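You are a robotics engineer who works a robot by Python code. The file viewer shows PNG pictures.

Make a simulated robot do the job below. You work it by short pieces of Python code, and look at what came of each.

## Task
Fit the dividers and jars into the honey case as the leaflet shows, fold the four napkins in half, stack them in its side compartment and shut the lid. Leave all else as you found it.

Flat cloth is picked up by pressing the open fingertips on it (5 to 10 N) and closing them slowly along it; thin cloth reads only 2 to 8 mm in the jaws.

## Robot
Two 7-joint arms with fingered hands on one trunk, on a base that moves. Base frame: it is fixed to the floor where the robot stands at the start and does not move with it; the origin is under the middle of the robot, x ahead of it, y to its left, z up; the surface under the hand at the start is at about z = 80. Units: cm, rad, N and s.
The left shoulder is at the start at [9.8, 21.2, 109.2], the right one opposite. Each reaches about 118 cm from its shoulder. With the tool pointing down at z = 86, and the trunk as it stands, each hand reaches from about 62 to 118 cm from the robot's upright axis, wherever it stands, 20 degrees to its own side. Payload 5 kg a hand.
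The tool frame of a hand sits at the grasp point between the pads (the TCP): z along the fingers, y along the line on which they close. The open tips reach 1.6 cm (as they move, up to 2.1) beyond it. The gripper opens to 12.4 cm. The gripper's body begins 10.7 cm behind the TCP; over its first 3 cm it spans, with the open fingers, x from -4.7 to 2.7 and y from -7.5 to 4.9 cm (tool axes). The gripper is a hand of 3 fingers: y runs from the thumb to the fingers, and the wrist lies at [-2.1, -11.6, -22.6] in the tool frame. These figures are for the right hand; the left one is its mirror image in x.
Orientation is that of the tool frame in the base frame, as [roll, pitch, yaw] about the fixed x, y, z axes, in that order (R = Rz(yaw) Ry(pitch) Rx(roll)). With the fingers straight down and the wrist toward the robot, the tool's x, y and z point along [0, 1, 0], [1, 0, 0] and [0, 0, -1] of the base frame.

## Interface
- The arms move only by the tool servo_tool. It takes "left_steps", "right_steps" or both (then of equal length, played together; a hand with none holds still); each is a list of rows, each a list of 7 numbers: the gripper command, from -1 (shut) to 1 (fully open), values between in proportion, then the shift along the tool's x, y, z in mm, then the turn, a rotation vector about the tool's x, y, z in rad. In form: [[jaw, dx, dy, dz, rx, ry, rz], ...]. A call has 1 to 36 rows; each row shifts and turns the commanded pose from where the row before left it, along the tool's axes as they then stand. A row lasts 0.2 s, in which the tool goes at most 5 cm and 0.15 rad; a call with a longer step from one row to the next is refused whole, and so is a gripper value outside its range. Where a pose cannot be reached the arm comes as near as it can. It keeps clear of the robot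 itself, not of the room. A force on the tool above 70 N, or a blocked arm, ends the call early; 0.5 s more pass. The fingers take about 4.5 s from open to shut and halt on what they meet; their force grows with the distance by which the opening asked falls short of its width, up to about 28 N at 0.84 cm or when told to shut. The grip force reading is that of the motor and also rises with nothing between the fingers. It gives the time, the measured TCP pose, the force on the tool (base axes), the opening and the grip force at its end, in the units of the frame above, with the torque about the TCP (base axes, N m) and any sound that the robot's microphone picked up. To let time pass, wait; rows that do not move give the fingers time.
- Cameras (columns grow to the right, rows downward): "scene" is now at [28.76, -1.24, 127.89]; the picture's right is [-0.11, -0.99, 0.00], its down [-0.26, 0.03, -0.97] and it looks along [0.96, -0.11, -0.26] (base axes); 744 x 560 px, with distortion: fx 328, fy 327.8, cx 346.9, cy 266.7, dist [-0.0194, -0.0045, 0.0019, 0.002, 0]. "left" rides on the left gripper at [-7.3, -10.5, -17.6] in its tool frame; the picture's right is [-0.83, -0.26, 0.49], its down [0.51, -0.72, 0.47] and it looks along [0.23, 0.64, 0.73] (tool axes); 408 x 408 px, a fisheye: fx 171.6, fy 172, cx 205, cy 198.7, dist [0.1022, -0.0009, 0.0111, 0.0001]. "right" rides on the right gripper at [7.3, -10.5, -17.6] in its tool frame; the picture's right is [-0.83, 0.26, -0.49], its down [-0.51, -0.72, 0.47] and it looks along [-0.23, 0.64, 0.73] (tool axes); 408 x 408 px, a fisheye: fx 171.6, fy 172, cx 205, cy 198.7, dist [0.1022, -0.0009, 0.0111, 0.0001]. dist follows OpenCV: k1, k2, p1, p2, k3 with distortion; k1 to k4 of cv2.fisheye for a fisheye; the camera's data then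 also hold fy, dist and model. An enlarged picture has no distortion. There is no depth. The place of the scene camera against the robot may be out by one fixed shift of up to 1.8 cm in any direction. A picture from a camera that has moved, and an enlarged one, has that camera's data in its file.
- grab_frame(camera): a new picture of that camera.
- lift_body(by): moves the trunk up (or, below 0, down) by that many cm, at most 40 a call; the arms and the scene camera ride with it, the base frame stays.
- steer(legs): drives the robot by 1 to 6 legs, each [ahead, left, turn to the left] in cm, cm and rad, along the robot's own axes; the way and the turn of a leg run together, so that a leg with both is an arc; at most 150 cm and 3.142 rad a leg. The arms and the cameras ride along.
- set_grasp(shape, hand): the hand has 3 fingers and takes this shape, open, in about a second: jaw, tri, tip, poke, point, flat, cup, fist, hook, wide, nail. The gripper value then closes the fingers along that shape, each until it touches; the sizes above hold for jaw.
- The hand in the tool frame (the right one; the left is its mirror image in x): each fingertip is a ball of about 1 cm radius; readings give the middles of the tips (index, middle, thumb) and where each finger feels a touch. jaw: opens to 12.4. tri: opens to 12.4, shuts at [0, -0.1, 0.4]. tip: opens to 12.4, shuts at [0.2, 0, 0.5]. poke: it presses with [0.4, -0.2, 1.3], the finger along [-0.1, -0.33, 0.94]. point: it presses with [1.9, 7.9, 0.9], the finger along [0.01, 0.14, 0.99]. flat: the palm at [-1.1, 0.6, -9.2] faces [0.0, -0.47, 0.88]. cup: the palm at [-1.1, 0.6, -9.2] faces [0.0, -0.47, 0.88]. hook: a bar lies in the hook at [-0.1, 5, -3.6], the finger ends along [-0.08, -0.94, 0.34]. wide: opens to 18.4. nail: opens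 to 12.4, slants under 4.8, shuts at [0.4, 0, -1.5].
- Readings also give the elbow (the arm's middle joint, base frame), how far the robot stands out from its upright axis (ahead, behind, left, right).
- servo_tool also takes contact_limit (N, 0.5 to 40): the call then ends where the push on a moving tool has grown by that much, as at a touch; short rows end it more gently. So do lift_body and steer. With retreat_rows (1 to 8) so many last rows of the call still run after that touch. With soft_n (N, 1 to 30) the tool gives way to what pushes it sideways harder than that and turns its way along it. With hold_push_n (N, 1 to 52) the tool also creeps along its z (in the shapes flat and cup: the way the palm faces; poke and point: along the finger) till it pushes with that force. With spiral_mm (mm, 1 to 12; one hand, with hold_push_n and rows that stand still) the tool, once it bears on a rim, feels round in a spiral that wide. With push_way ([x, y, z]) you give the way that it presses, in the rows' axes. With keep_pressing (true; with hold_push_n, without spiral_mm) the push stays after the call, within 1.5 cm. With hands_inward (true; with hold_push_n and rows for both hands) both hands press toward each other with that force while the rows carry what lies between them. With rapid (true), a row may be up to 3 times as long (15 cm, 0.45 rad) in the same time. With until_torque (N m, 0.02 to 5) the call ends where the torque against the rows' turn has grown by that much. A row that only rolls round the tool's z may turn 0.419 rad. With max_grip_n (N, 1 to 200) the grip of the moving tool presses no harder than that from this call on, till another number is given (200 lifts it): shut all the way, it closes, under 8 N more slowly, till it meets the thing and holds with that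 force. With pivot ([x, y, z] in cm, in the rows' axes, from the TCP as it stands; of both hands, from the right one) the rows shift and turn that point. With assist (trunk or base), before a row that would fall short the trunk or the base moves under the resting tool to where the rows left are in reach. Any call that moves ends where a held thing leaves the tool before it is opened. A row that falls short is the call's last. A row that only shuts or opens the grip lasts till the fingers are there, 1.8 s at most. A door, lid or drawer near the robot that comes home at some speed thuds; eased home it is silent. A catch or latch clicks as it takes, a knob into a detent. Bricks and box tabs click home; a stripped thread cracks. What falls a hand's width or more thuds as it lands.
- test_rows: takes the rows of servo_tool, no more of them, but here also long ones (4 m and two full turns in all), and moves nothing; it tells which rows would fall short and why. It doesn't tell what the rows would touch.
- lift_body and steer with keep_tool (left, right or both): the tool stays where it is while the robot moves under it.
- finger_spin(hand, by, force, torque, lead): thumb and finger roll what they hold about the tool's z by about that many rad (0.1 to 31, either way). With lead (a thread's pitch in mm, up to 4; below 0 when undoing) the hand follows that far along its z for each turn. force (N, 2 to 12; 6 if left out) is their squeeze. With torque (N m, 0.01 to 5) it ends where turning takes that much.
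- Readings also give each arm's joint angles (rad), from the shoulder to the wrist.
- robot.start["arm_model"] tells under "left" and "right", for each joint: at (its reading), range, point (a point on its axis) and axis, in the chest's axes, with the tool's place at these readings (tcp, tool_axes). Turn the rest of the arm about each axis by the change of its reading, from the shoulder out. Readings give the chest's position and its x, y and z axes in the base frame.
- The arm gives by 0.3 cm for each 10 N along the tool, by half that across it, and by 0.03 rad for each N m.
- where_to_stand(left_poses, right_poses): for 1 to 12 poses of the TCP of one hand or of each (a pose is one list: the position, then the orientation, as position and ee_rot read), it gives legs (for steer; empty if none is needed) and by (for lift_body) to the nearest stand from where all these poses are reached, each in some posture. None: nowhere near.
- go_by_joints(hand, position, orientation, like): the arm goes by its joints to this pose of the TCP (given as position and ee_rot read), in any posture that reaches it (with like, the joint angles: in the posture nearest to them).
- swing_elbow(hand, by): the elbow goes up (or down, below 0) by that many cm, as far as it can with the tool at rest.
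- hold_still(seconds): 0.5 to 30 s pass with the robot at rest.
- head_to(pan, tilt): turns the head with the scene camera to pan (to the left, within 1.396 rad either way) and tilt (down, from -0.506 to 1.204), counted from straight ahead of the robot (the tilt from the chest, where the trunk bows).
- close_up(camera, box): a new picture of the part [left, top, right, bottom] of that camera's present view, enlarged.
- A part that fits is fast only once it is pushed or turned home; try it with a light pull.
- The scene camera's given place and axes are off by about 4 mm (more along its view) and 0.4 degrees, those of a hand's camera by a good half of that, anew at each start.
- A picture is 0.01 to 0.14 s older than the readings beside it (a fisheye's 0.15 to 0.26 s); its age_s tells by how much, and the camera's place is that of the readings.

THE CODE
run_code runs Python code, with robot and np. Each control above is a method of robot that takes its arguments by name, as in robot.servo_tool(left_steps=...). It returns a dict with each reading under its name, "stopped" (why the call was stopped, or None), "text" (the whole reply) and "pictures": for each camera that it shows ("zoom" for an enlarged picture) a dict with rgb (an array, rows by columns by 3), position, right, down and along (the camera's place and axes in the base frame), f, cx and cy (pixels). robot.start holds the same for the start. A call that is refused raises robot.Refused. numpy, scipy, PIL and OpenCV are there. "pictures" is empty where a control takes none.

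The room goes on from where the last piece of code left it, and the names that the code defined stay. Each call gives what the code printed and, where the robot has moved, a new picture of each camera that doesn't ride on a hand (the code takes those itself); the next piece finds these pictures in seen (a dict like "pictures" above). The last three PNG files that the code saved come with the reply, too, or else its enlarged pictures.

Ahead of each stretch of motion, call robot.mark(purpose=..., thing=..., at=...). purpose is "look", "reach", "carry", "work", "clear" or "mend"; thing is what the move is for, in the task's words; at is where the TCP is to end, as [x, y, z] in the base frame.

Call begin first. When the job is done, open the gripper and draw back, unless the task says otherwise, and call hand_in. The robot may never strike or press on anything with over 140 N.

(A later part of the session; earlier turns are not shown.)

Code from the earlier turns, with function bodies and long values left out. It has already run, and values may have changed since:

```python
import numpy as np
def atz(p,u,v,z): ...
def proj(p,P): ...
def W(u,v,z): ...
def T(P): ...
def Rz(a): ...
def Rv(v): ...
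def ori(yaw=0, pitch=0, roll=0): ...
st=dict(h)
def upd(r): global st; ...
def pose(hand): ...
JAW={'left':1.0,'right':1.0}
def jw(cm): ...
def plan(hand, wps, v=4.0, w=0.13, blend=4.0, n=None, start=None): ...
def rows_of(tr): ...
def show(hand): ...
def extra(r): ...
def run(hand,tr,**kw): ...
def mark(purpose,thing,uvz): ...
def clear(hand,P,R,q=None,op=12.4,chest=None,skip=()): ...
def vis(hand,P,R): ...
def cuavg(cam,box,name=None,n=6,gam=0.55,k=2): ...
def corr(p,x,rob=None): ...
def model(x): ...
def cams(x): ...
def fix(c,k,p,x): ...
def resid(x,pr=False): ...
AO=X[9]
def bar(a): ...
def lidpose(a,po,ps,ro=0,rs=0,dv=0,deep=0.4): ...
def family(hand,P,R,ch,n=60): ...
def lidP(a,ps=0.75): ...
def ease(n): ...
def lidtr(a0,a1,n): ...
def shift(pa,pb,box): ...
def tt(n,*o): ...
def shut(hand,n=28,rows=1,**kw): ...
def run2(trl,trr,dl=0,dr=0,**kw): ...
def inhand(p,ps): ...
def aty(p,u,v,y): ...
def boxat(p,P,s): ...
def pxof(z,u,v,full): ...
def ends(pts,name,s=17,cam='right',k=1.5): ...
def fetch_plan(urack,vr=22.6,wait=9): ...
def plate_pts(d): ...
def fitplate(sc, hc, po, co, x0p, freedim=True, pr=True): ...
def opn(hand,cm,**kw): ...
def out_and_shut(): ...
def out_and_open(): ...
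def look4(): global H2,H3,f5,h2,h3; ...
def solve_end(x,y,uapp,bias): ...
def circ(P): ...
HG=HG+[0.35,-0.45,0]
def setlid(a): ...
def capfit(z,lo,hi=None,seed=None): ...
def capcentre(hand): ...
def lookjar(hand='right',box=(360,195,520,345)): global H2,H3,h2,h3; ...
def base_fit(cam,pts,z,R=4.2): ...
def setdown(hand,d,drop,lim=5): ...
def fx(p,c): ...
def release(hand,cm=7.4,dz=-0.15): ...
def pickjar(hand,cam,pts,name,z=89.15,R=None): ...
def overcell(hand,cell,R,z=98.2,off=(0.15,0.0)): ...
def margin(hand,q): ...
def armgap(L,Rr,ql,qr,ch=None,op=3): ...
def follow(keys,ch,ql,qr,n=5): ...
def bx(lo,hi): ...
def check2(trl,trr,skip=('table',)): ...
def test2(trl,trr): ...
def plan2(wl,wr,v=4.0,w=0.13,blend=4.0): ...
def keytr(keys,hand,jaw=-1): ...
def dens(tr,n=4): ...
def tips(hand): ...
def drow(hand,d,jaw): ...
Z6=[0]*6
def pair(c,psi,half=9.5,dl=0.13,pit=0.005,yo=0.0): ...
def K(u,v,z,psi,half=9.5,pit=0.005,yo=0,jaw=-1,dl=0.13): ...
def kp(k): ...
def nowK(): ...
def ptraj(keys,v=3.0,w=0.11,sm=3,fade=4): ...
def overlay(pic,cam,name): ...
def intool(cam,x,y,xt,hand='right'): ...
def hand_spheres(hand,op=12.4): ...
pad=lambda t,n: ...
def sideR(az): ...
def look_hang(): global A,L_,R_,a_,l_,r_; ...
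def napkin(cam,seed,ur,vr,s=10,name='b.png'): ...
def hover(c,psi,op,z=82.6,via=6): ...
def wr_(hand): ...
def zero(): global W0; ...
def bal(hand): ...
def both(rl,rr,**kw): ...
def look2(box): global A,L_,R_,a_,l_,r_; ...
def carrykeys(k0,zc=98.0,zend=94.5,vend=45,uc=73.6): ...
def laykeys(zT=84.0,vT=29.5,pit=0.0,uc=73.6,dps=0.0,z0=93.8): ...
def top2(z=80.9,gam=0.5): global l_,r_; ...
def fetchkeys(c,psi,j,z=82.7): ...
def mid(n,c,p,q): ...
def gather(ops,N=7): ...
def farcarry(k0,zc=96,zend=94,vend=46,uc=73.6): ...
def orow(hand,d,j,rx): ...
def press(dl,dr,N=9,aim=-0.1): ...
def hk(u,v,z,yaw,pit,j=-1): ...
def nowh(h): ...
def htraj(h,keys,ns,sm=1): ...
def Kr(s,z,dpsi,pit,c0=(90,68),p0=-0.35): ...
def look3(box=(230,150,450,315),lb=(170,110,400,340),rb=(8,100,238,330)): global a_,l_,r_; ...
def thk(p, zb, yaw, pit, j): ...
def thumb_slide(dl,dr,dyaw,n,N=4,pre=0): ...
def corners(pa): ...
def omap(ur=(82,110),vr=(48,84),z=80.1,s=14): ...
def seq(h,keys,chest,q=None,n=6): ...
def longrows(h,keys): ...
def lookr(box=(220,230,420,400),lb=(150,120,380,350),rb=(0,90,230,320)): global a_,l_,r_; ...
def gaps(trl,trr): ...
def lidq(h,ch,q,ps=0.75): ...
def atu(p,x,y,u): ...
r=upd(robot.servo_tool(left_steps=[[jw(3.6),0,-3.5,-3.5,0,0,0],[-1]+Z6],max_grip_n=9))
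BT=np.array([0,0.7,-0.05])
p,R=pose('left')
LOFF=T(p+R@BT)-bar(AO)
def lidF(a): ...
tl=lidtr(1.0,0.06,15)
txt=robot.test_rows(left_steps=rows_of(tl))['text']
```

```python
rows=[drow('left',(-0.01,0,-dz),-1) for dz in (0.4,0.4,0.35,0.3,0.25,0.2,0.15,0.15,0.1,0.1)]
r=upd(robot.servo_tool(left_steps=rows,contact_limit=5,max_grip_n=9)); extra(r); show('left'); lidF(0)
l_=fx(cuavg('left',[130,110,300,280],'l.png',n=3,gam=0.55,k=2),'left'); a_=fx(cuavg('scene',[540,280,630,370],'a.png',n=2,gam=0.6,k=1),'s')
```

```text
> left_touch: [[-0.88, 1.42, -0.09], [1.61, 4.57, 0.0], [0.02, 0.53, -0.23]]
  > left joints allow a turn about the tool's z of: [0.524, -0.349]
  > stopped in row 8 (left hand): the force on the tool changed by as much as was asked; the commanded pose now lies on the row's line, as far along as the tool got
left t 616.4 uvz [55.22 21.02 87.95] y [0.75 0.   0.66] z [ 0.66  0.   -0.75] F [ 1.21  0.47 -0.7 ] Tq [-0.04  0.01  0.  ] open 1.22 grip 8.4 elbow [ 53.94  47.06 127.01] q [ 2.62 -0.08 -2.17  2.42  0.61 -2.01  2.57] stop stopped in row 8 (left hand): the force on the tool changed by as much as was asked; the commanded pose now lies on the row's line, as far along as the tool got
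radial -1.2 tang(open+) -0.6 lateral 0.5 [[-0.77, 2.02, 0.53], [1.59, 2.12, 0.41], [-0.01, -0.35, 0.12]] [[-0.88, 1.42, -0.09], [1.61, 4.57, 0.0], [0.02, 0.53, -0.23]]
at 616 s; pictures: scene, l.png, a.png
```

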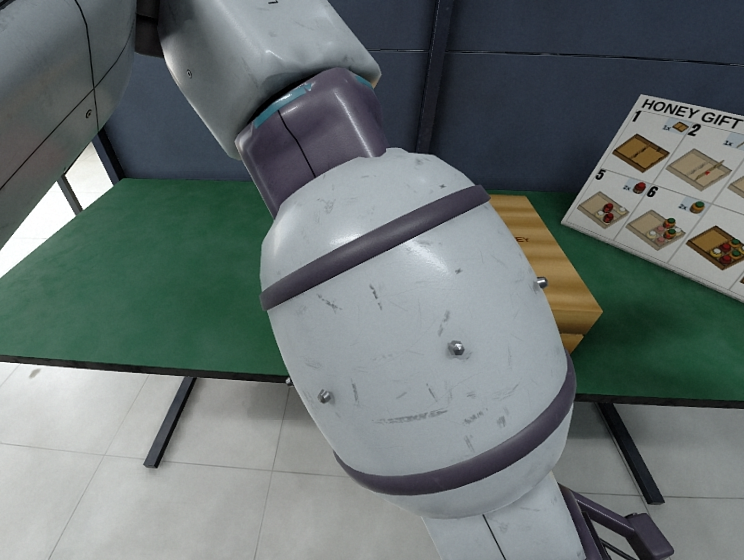

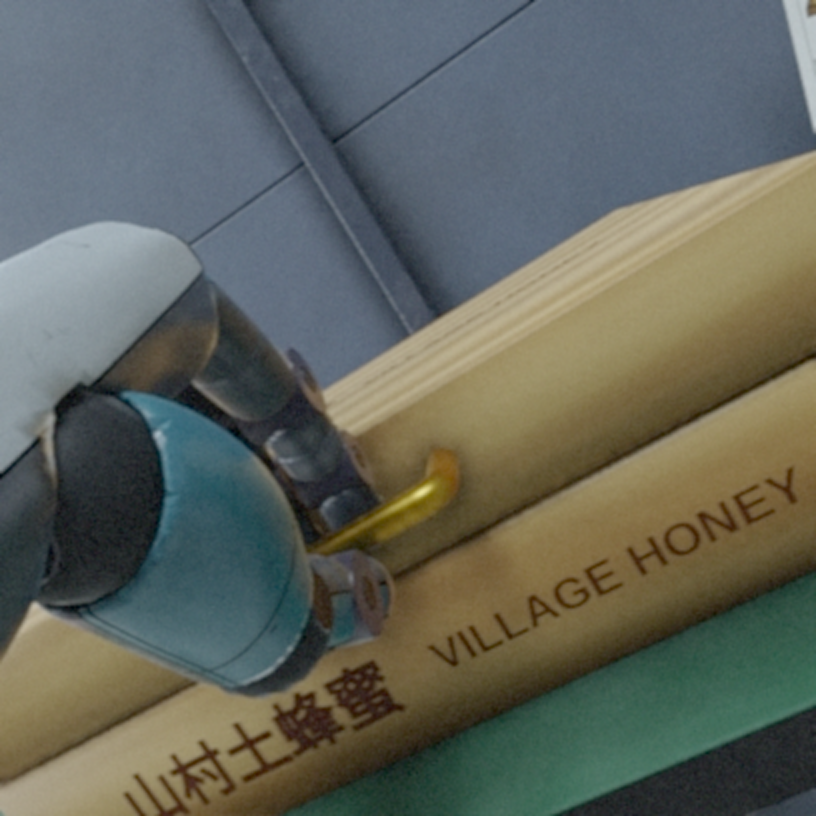

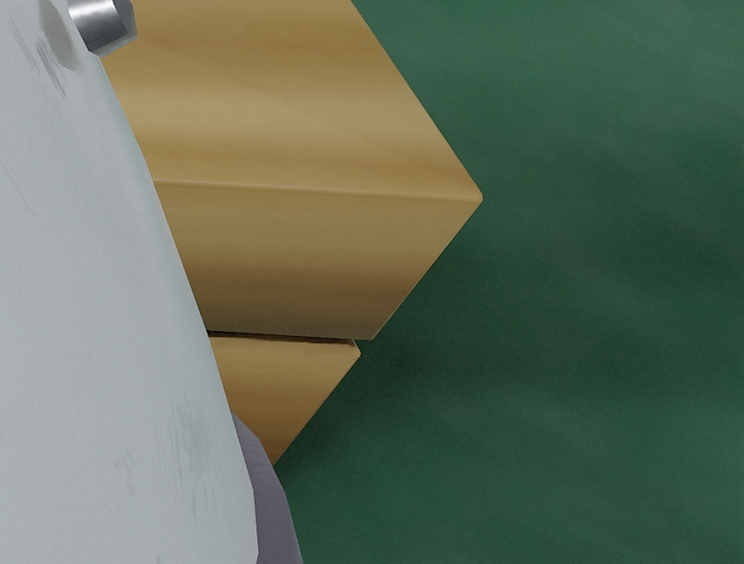

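```python
mark('clear','lid',(53,22,96))
r=upd(robot.servo_tool(left_steps=[[jw(2.3)]+Z6],max_grip_n=200)); JAW['left']=jw(2.3); extra(r); show('left'); lidF(0)
a_=fx(cuavg('scene',[540,280,630,370],'a.png',n=2,gam=0.6,k=1),'s')
j=jw(3.4); rows=[[j,0,0,-dz,0,0,0] for dz in (2,3,5,8,10)]
print(robot.test_rows(left_steps=rows)['text'][:200])
```

```text
> left_mean force: [-1.08, 0.93, -1.49]
  > left_touch: [[-0.8, 1.82, -0.17], [1.68, 5.01, -0.21], -]
  > right_mean force: [-0.01, -0.03, -0.19]
  > left joints allow a turn about the tool's z of: [0.524, -0.349]
left t 617.9 uvz [55.02 21.03 87.9 ] y [0.75 0.   0.67] z [ 0.67  0.   -0.75] F [-4.56  0.68 -2.2 ] Tq [-0.08 -0.14  0.05] open 2.28 grip 0.1 elbow [ 53.98  46.97 126.77] q [ 2.62 -0.08 -2.17  2.42  0.61 -2.01  2.58] stop None
radial 4.4 tang(open+) -2.5 lateral 0.7 [[-0.78, 2.35, 0.54], [1.6, 2.44, 0.34], [-0.06, -0.9, 0.14]] [[-0.8, 1.82, -0.17], [1.68, 5.01, -0.21], None]
every row is in reach
left fingertips at the last pose, as now bent (base frame): [[58.9, -1.4, 91.3], [59.7, 0.7, 91.5], [56.8, 0.3, 89.3]]
at 618 s; pictures: scene, a.png
```

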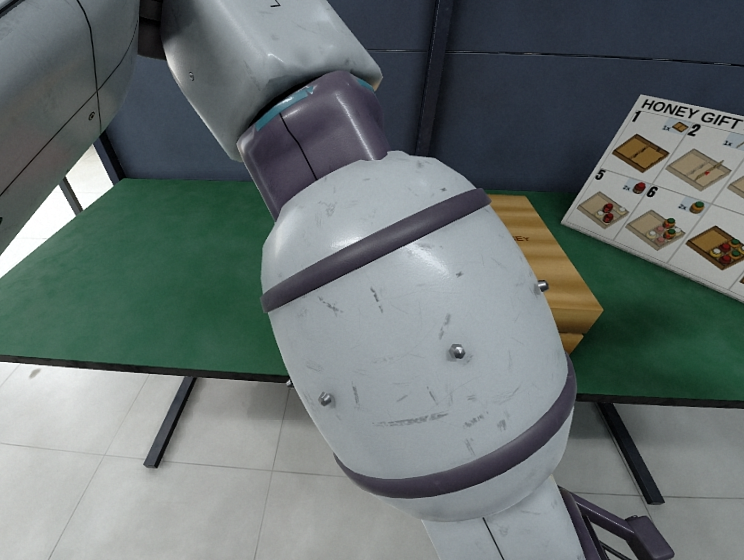

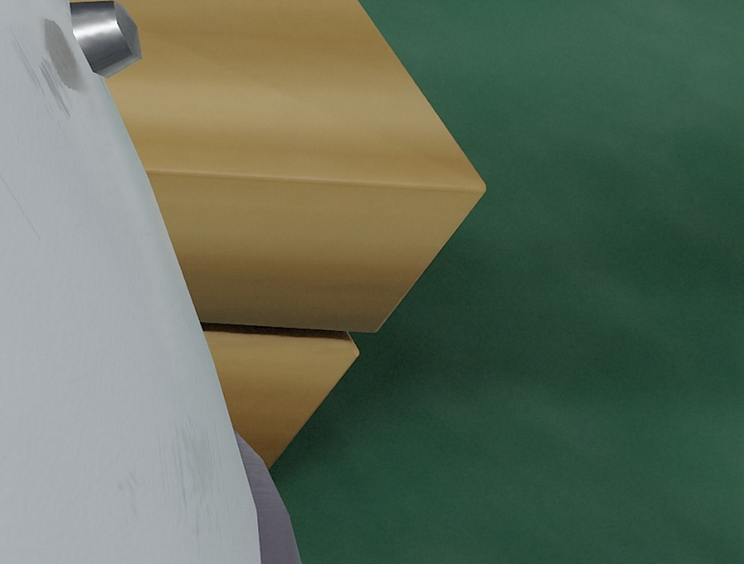

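```python
p,R=pose('left'); pv=p+R@np.array([0,1.3,-0.35]); k=nowh('left'); j=JAW['left']; tr=[(p,R,j)]
for s in ease(5):
    Rn=ori(k[3],k[4]-0.22*s)@(ori(k[3],k[4]).T@R); tr.append((pv+W(0.08,0,-0.35)*s-Rn@np.array([0,1.3,-0.35]),Rn,j))
print(robot.test_rows(left_steps=rows_of(tr))['text'][:120]); run('left',tr); lidF(0)
a_=fx(cuavg('scene',[540,280,630,370],'a.png',n=2,gam=0.6,k=1),'s'); l_=fx(cuavg('left',[160,150,260,250],'l.png',n=3,gam=0.55,k=2),'left')
```

```text
every row is in reach
left fingertips at the last pose, as now bent (base frame): [[60.7, -2.1, 88.5], [61.6, 0.0, 88.7]
  > left_touch: [[-0.83, 1.79, 0.47], [1.64, 4.97, -0.13], -]
  > left joints allow a turn about the tool's z of: [1.745, -0.524]
left t 619.4 uvz [54.46 21.01 88.42] y [0.86 0.   0.52] z [ 0.52  0.01 -0.86] F [-14.35   0.71  10.8 ] Tq [ 0.18 -1.28  0.42] open 2.11 grip 0.1 elbow [ 54.77  52.87 126.09] q [ 2.59  0.04 -2.03  2.42  0.7  -1.89  2.42] stop None
radial 15.0 tang(open+) 9.9 lateral 0.7 [[-0.78, 2.35, 0.54], [1.41, 2.5, 0.49], [-0.06, -0.9, 0.14]] [[-0.83, 1.79, 0.47], [1.64, 4.97, -0.13], None]
at 619 s; pictures: scene, a.png, l.png
```

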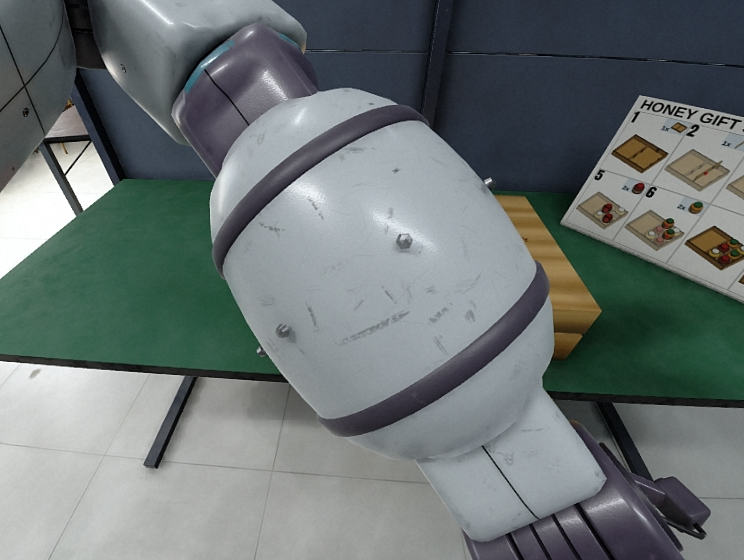

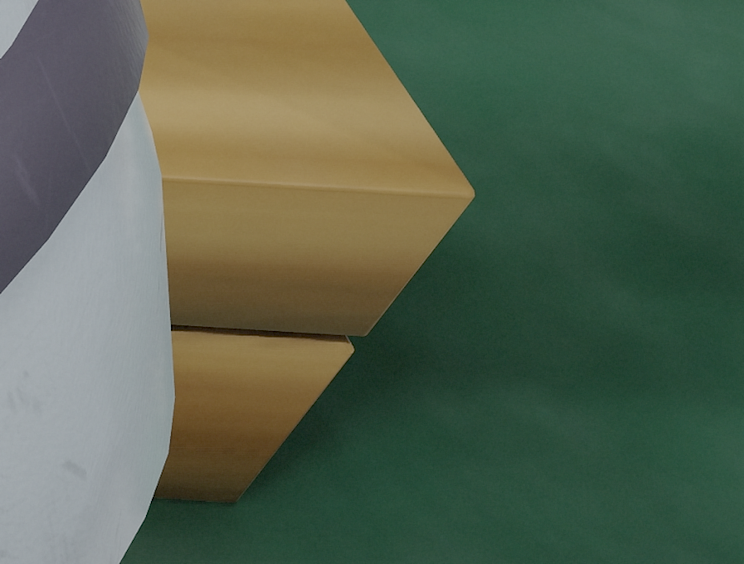

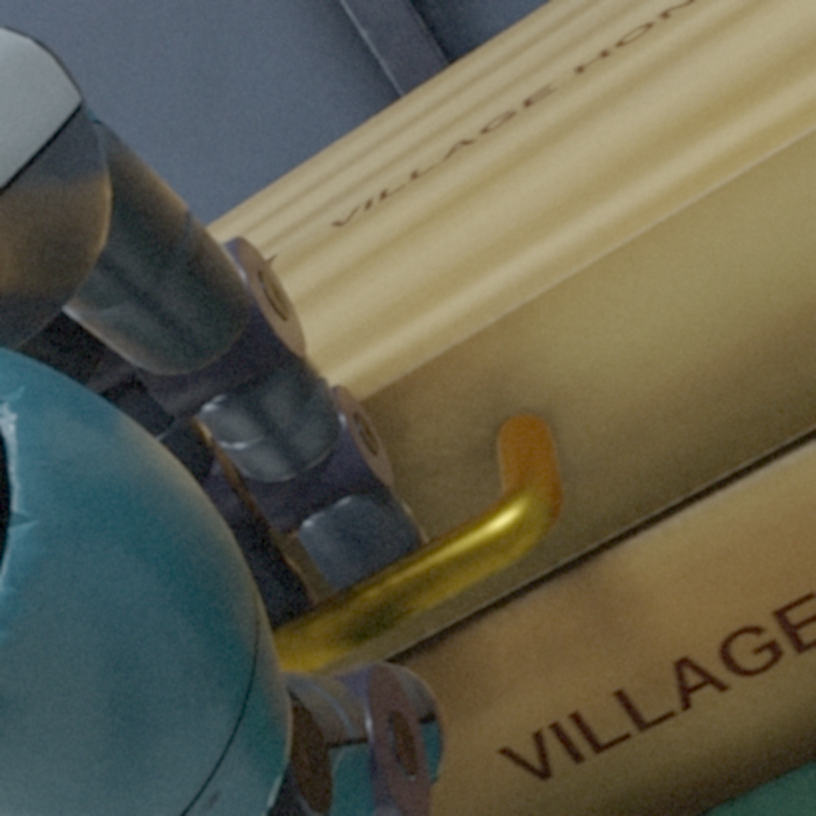

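```python
def cmd_after(tr): return tr[-1][0],tr[-1][1]
pc,Rc=cmd_after(tr); pv=pc+Rc@np.array([0,1.3,-0.35]); j=JAW['left']
for dp in (0.34,0.30,0.26,0.22):
    tr2=[(pc,Rc,j)]
    for s in ease(6):
        Rn=Rc@Rv([-dp*s,0,0]); tr2.append((pv+W(-0.15,0,0.1)*s-Rn@np.array([0,1.3,-0.35]),Rn,j))
    txt=robot.test_rows(left_steps=rows_of(tr2))['text']; print(dp,T(tr2[-1][0]),T(tr2[-1][1][:,1]),txt[:100])
    if txt.startswith('every row'): break
mark('mend','lid',tuple(T(tr2[-1][0]))); run('left',tr2); lidF(0)
a_=fx(cuavg('scene',[540,280,630,370],'a.png',n=2,gam=0.6,k=1),'s'); l_=fx(cuavg('left',[160,150,260,250],'l.png',n=3,gam=0.55,k=2),'left')
```

```text
0.34 [55.09 21.03 87.57] [0.66 0.   0.75] every row is in reach
left fingertips at the last pose, as now bent (base frame): [[60.6, -2.1, 89.1
  > left_touch: [[-0.72, 1.65, -0.12], [1.62, 4.91, 0.27], -]
  > left joints allow a turn about the tool's z of: [0.524, -0.175]
left t 621.0 uvz [55.24 20.93 87.7 ] y [0.66 0.   0.75] z [ 0.75  0.   -0.66] F [ 1.09 -0.86  3.  ] Tq [ 0.06 -0.23  0.15] open 2.24 grip 0.0 elbow [ 50.07  38.55 130.58] q [ 2.74 -0.27 -2.29  2.41  0.69 -2.02  2.81] stop None
radial -0.9 tang(open+) 3.1 lateral -0.9 [[-0.69, 2.11, 0.49], [1.6, 3.1, 0.39], [-0.06, -0.9, 0.14]] [[-0.72, 1.65, -0.12], [1.62, 4.91, 0.27], None]
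at 621 s; pictures: scene, a.png, l.png
```

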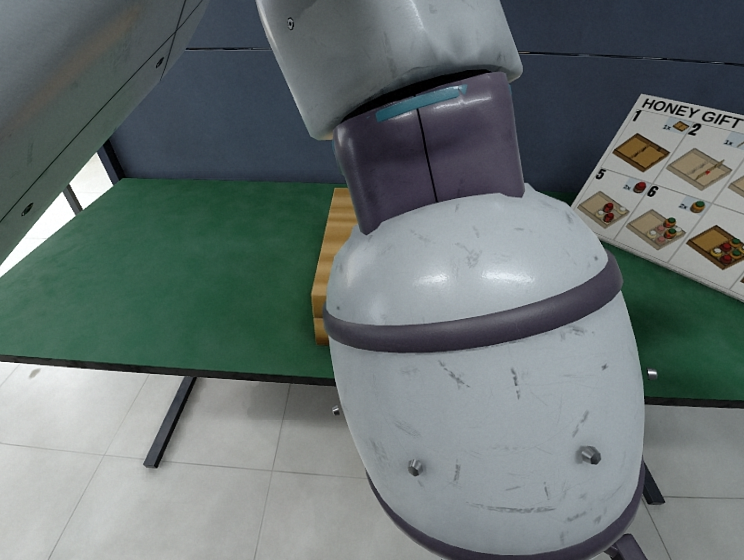

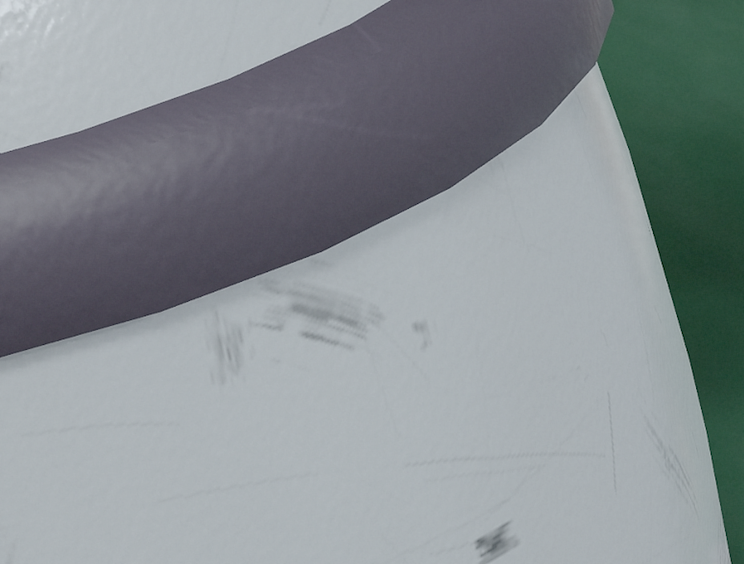

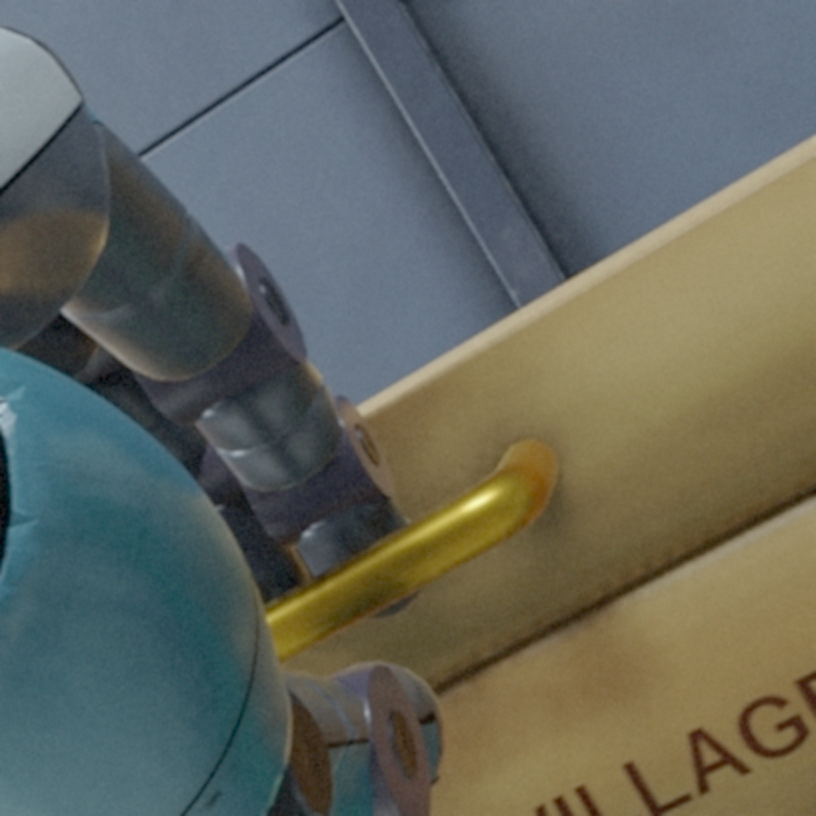

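```python
j0=JAW['left']; j=jw(3.0)
rows=[[j0,0,1.5,-2.5,0,0,0],[j0,0,1.5,-3,0,0,0],[j,0,1.5,-4,0,0,0],[j,0,1,-7,0,0,0],[j,0,1,-10,0.02,0,0],[j,0,2,-10,0.04,0,0]]
txt=robot.test_rows(left_steps=rows)['text']; print(txt[:200])
if txt.startswith('every row'):
    mark('clear','lid',(53,21,91))
    r=upd(robot.servo_tool(left_steps=rows,contact_limit=8)); JAW['left']=j; extra(r); show('left'); lidF(0)
    l_=fx(cuavg('left',[140,130,300,290],'l.png',n=3,gam=0.55,k=2),'left')
```

```text
every row is in reach
left fingertips at the last pose, as now bent (base frame): [[58.5, -1.1, 91.8], [59.9, 0.8, 92.6], [56.6, 0.4, 89.9]]
  > left_touch: [[-0.85, 1.53, 0.07], [1.58, 4.67, 0.58], -]
  > left joints allow a turn about the tool's z of: [0.524, -0.175]
  > stopped in row 4 (left hand): the force on the tool changed by as much as was asked; the commanded pose now lies on the row's line, as far along as the tool got
left t 622.3 uvz [55.18 21.02 88.08] y [0.66 0.   0.75] z [ 0.75  0.   -0.66] F [0.85 0.01 1.6 ] Tq [-0.02 -0.01 -0.02] open 3.5 grip 0.0 elbow [ 49.9   38.71 131.11] q [ 2.75 -0.27 -2.29  2.41  0.7  -2.01  2.81] stop stopped in row 4 (left hand): the force on the tool changed by as much as was asked; the commanded pose now lies on the row's line, as far along as the tool got
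radial -0.8 tang(open+) 1.6 lateral 0.0 [[-0.98, 2.28, 0.33], [1.62, 3.26, 0.47], [0.01, -2.47, 0.28]] [[-0.85, 1.53, 0.07], [1.58, 4.67, 0.58], None]
at 622 s; pictures: scene, l.png
```

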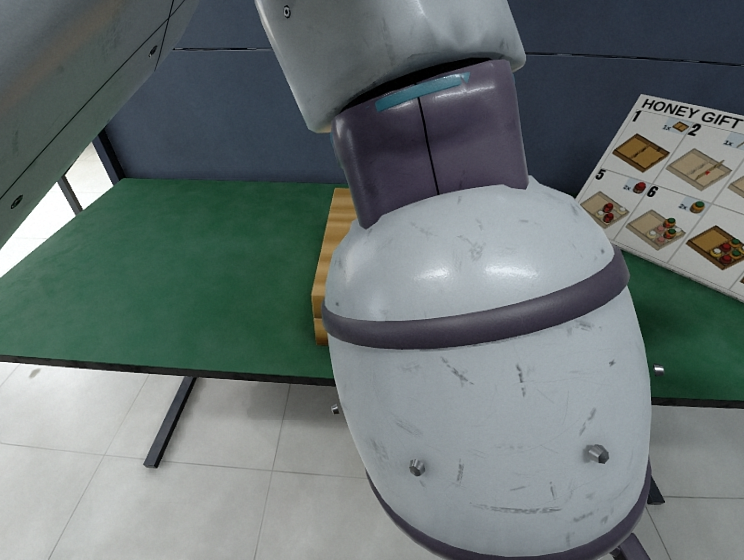

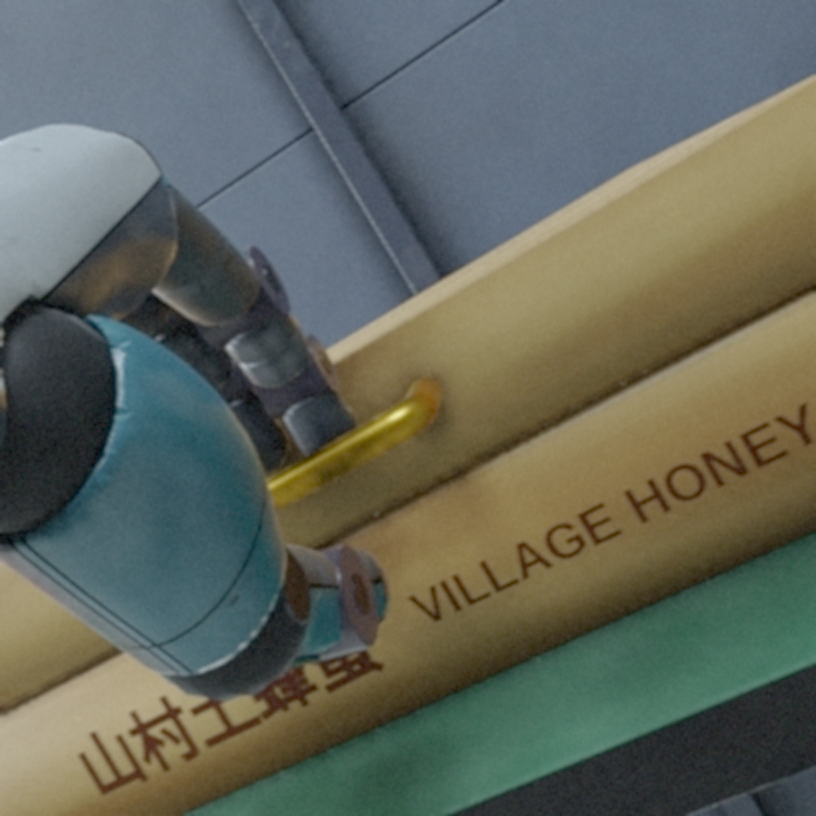

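```python
j=JAW['left']
rows=[drow('left',d,j) for d in ((-0.1,0,0.3),(-0.13,0,0.35),(-0.2,0,0.4),(-0.3,0,0.5))]
r=upd(robot.servo_tool(left_steps=rows,contact_limit=9)); extra(r); show('left'); lidF(0); print(r.get('left_touch'))
l_=fx(cuavg('left',[140,130,300,290],'l.png',n=3,gam=0.55,k=2),'left')
```

```text
> left joints allow a turn about the tool's z of: [0.349, -0.175]
left t 623.6 uvz [54.44 21.02 89.66] y [ 0.66 -0.    0.75] z [ 0.75  0.   -0.66] F [-0.28 -0.11 -0.1 ] Tq [ 0.01 -0.04  0.03] open 3.2 grip 0.0 elbow [ 49.32  39.13 132.5 ] q [ 2.78 -0.25 -2.25  2.44  0.72 -2.01  2.8 ] stop None
radial 0.3 tang(open+) -0.1 lateral -0.1 [[-0.9, 2.39, 0.5], [1.55, 2.55, 0.49], [0.01, -2.47, 0.28]] [[-0.85, 1.53, 0.07], [1.58, 4.67, 0.58], None]
None
at 624 s; pictures: scene, l.png
```

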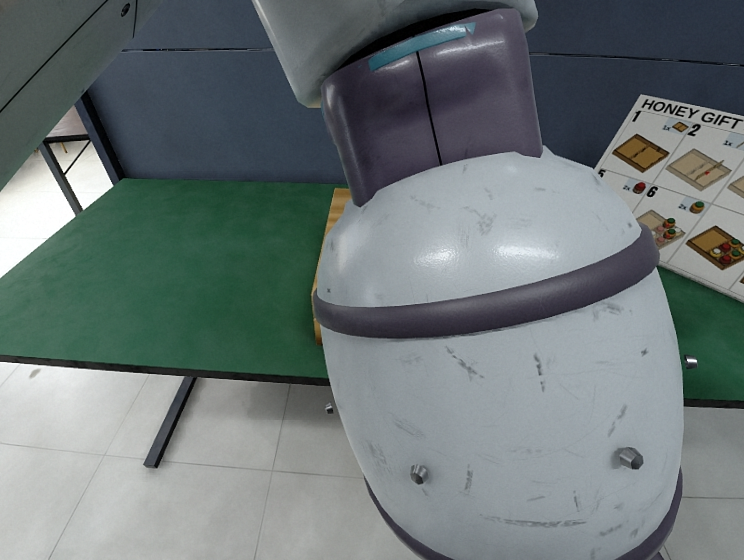

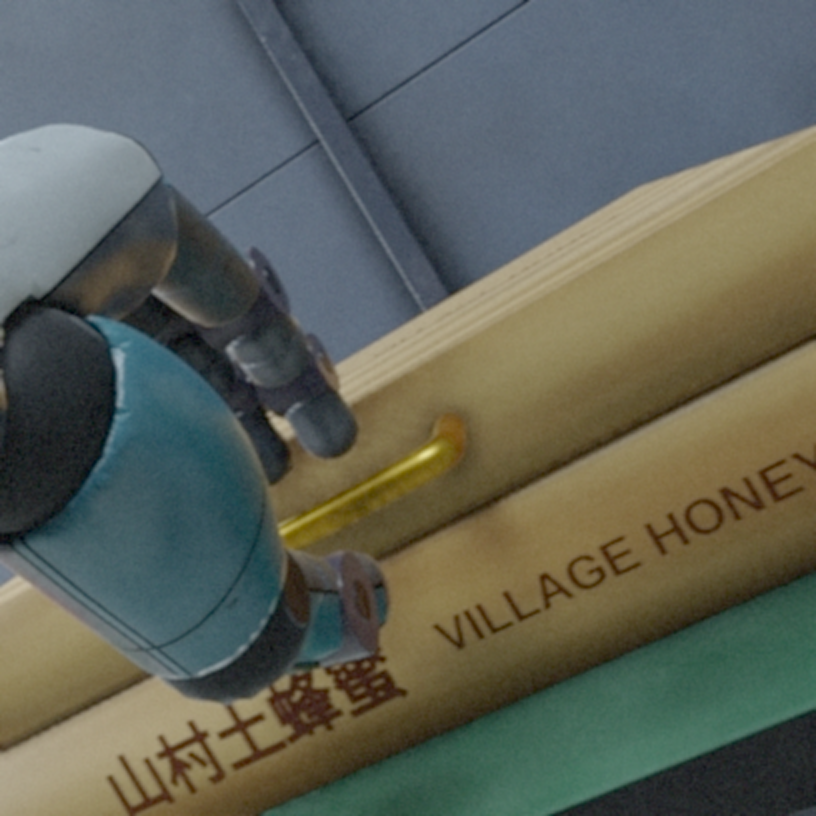

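```python
setlid(0)
tl=plan('left',[((54.6,21.5,96),ori(0,0.72),JAW['left']),((58,35,103),ori(0.05,0.45),0.3),((59,57,104),ori(0.15,0.25),1.0)],v=4,w=0.12,blend=4)
p,R=pose('right'); n=len(tl)-1; tr_=[(p,R,JAW['right'])]+[(p,R,float(min(1,JAW['right']+0.13*(i+1)))) for i in range(n)]; tr_[-1]=(p,R,1.0)
check2(tl,tr_); txt=robot.test_rows(left_steps=rows_of(tl))['text']; print(txt[:100])
if txt.startswith('every row'):
    mark('clear','lid',(59,57,104)); run2(tl,tr_)
    z1=fx(cuavg('scene',[295,170,625,380],'z1.png',n=3,gam=0.6,k=1),'s')
    z2=fx(cuavg('scene',[540,290,620,370],'z2.png',n=3,gam=0.55,k=1),'s')
    z3=fx(cuavg('scene',[295,280,375,360],'z3.png',n=3,gam=0.55,k=1),'s')
```

```text
16 rows; ik err 2.92 {'lid': 1.0, 'handle': 0.8, 'wF': 4.5, 'part': 4.5, 'pFL': 4.4} q [ 2.93  1.22 -1.93  2.51  1.1  -1.44  1.45]
16 rows; ik err 0.00 {} q [ 2.65  1.6  -1.71  2.36 -2.16  1.75 -1.71]
arm gap 22.1
left hand would fall short: row 4, 5, 6, 7, 8, 9, 10, 11, 12, 13, 14, 15, 16 (row 4: joint 4 at its
at 624 s; pictures: scene
```

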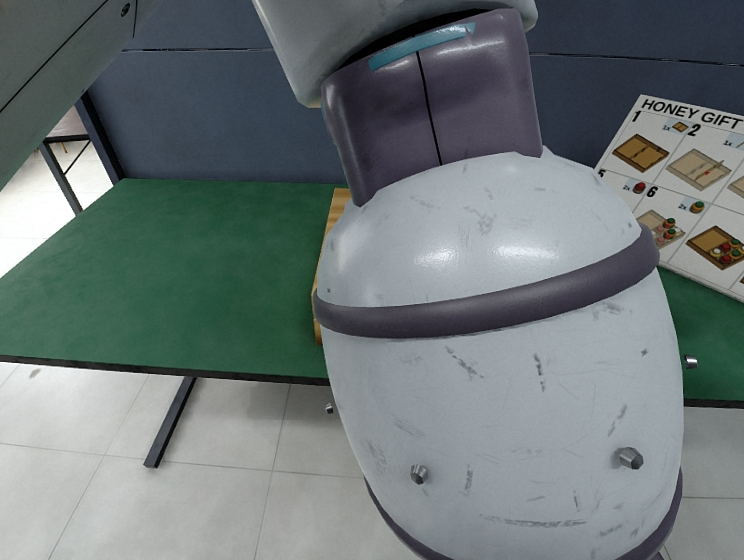

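```python
tl=plan('left',[((55.6,21.3,95.5),ori(0,0.66),JAW['left']),((63,33,104),ori(0,0.35),0.3),((66,58,104),ori(0.1,0.15),1.0)],v=4,w=0.12,blend=4)
p,R=pose('right'); n=len(tl)-1; tr_=[(p,R,JAW['right'])]+[(p,R,float(min(1,JAW['right']+0.13*(i+1)))) for i in range(n)]; tr_[-1]=(p,R,1.0)
check2(tl,tr_); txt=robot.test_rows(left_steps=rows_of(tl))['text']; print(txt[:200])
print([round(clear('left',t[0],t[1],None,(t[2]+1)*6.19,None,('table',))['lid'],1) for t in tl[:8]],[round(clear('left',t[0],t[1],None,(t[2]+1)*6.19,None,('table',))['handle'],1) for t in tl[:8]])
```

```text
16 rows; ik err 0.02 {'lid': 1.0, 'handle': 0.7, 'wF': 4.5, 'part': 4.5, 'pFL': 4.4} q [ 2.97  1.14 -2.04  2.3   1.2  -1.28  1.29]
16 rows; ik err 0.00 {} q [ 2.65  1.6  -1.71  2.36 -2.16  1.75 -1.71]
arm gap 20.8
every row is in reach
left fingertips at the last pose, as now bent (base frame): [[84.8, 28.4, 103.8], [85.6, 30.6, 103.8], [80.3, 30.5, 103.3]]
[1.0, 1.1, 3.4, 4.3, 4.8, 5.5, 6.4, 7.5] [0.8, 0.7, 3.0, 5.2, 6.4, 7.5, 8.9, 10.5]
at 624 s; pictures: scene
```

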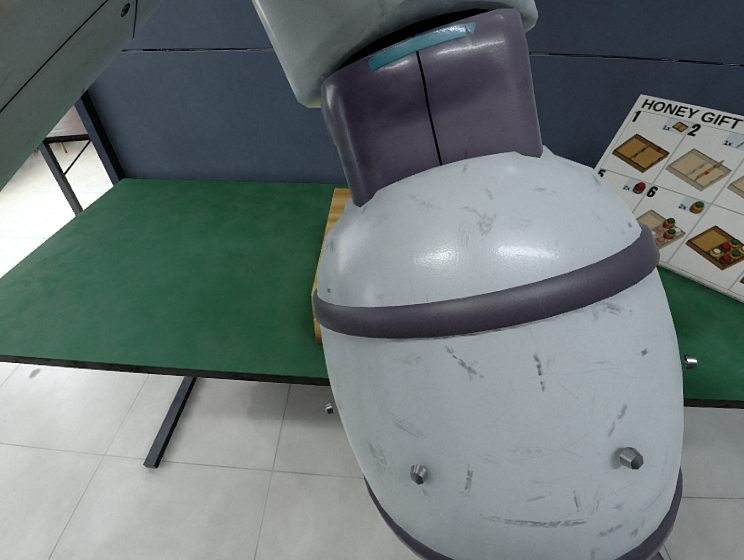

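```python
mark('clear','lid',(66,58,104)); run2(tl,tr_)
z1=fx(cuavg('scene',[295,170,625,380],'z1.png',n=3,gam=0.6,k=1),'s')
z2=fx(cuavg('scene',[540,290,620,370],'z2.png',n=3,gam=0.55,k=1),'s')
z3=fx(cuavg('left',[200,100,408,330],'z3.png',n=3,gam=0.55,k=2),'left')
```

```text
> left joints allow a turn about the tool's z of: [4.014, -1.745]
  > right joints allow a turn about the tool's z of: [0.349, -1.047]
left t 627.3 uvz [ 66.1   58.08 103.89] y [0.98 0.09 0.15] z [ 0.15  0.01 -0.99] F [-0.   -0.54  0.2 ] Tq [0.08 0.01 0.06] open 10.4 grip 0.1 elbow [ 29.2   96.64 117.21] q [ 2.59  1.19 -1.62  2.3   1.16 -1.42  1.22] stop None
right t 627.3 uvz [ 57.23 -17.42  99.81] y [ 0.69 -0.71  0.15] z [ 0.11 -0.1  -0.99] F [ 0.02  0.22 -0.1 ] Tq [-0.03 -0.02 -0.02] open 11.08 grip 0.0 elbow [ 12.99 -36.68 109.8 ] q [ 2.65  1.59 -1.71  2.36 -2.16  1.75 -1.71] stop None
at 629 s; pictures: scene, z1.png, z2.png, z3.png
```

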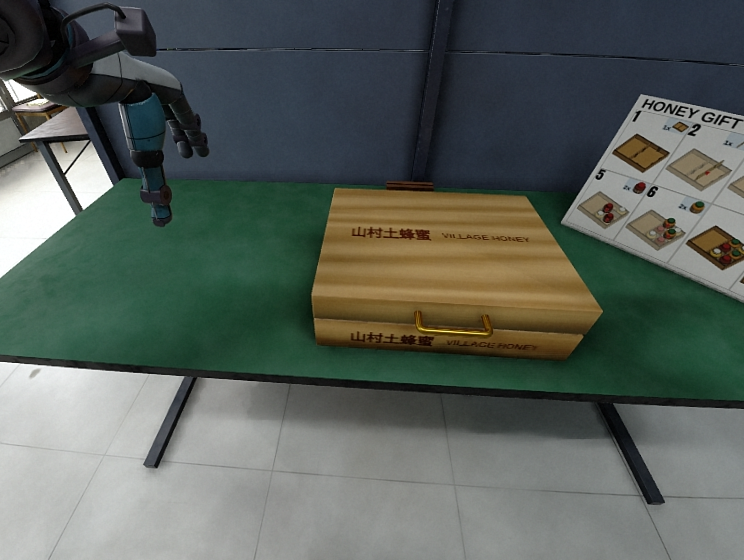

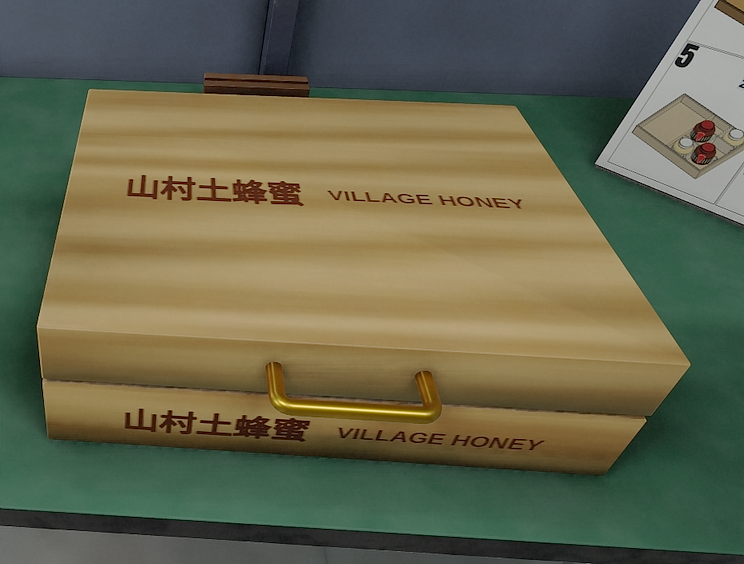

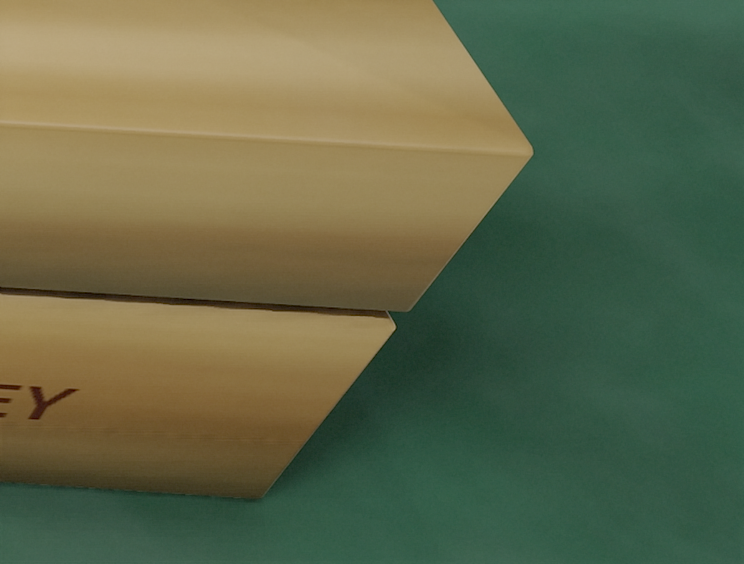

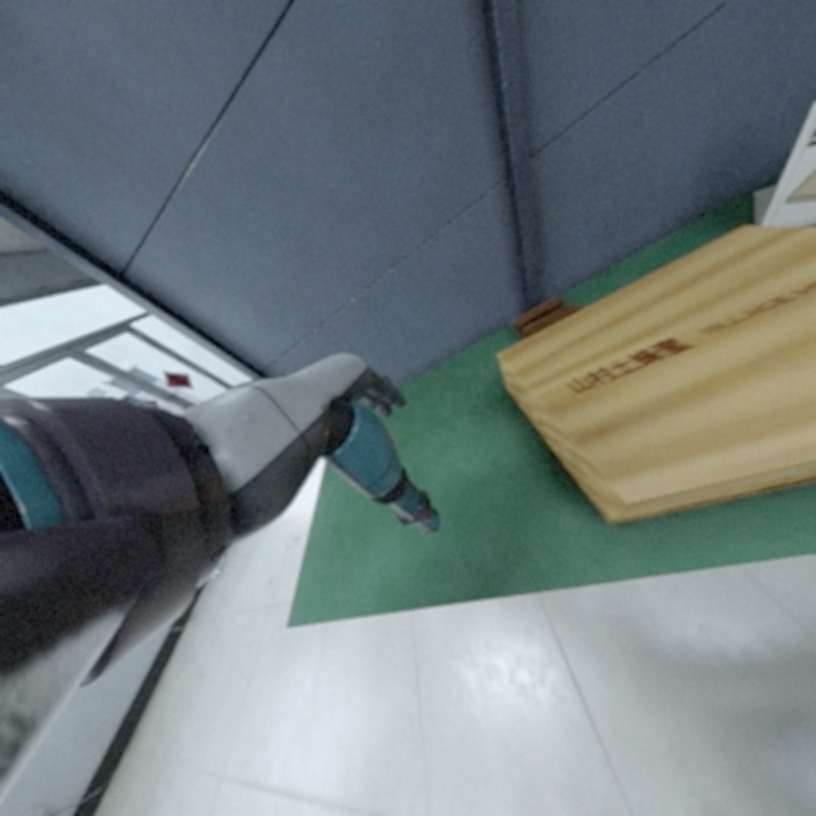

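```python
zl=fx(cuavg('left',[315,185,385,255],'zl.png',n=4,gam=0.55,k=2),'left')
zs=fx(cuavg('scene',[300,180,360,350],'zs.png',n=3,gam=0.55,k=1),'s')
tt('rear left top',(z1,88,90),(z3,498,355)); tt('front left top',(z1,37,328),(z3,626,503))
# single camera: the lid is 30.5 long and 38.5 wide; heights of its four top corners from the known plan size
from scipy.optimize import least_squares
px=[(88,90),(517,105),(691,365),(37,328)]
def res(x):
    u0,v0,z0,a,yaw,L=x; out=[]
    for (l,w),p in zip(((0,19.25),(0,-19.25),(L,-19.25),(L,19.25)),px):
        d=Rz(yaw)@np.array([-l*np.cos(a),w,l*np.sin(a)]); out+=list(proj(z1,W(u0+d[0],v0+d[1],z0+d[2]))[0]-p)
    return out
s=least_squares(res,[89,21,91.3,0,0,30.6]); print(s.x.round(3),np.round(s.fun,1))
print(T(atz(z1,47,439,79.85)),T(atz(z1,603,476,79.85)))
```

```text
rear left top [87.78 40.07 91.74] [0.16, 0.16]
front left top [58.4  40.42 91.2 ] [0.15, 0.15]
[88.62 20.86 91.47 -0.01 -0.01 30.23] [-0.3 -0.9 -0.1  0.8  0.  -0.1  0.2  0.1]
[58.48 40.36 79.85] [58.13  1.97 79.85]
at 632 s; pictures: zl.png, zs.png
```

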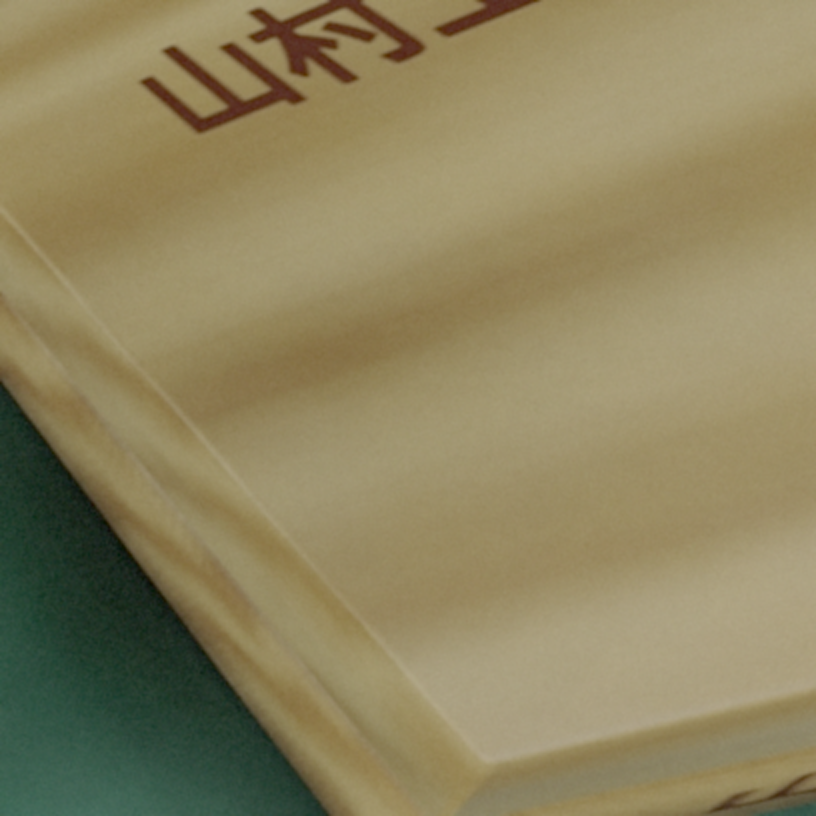

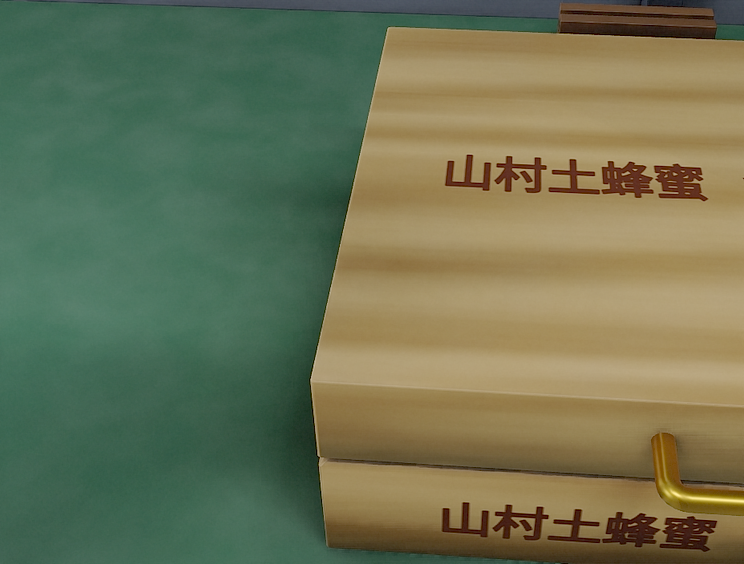

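Request:
hand_in()

```text
Handed in.
```

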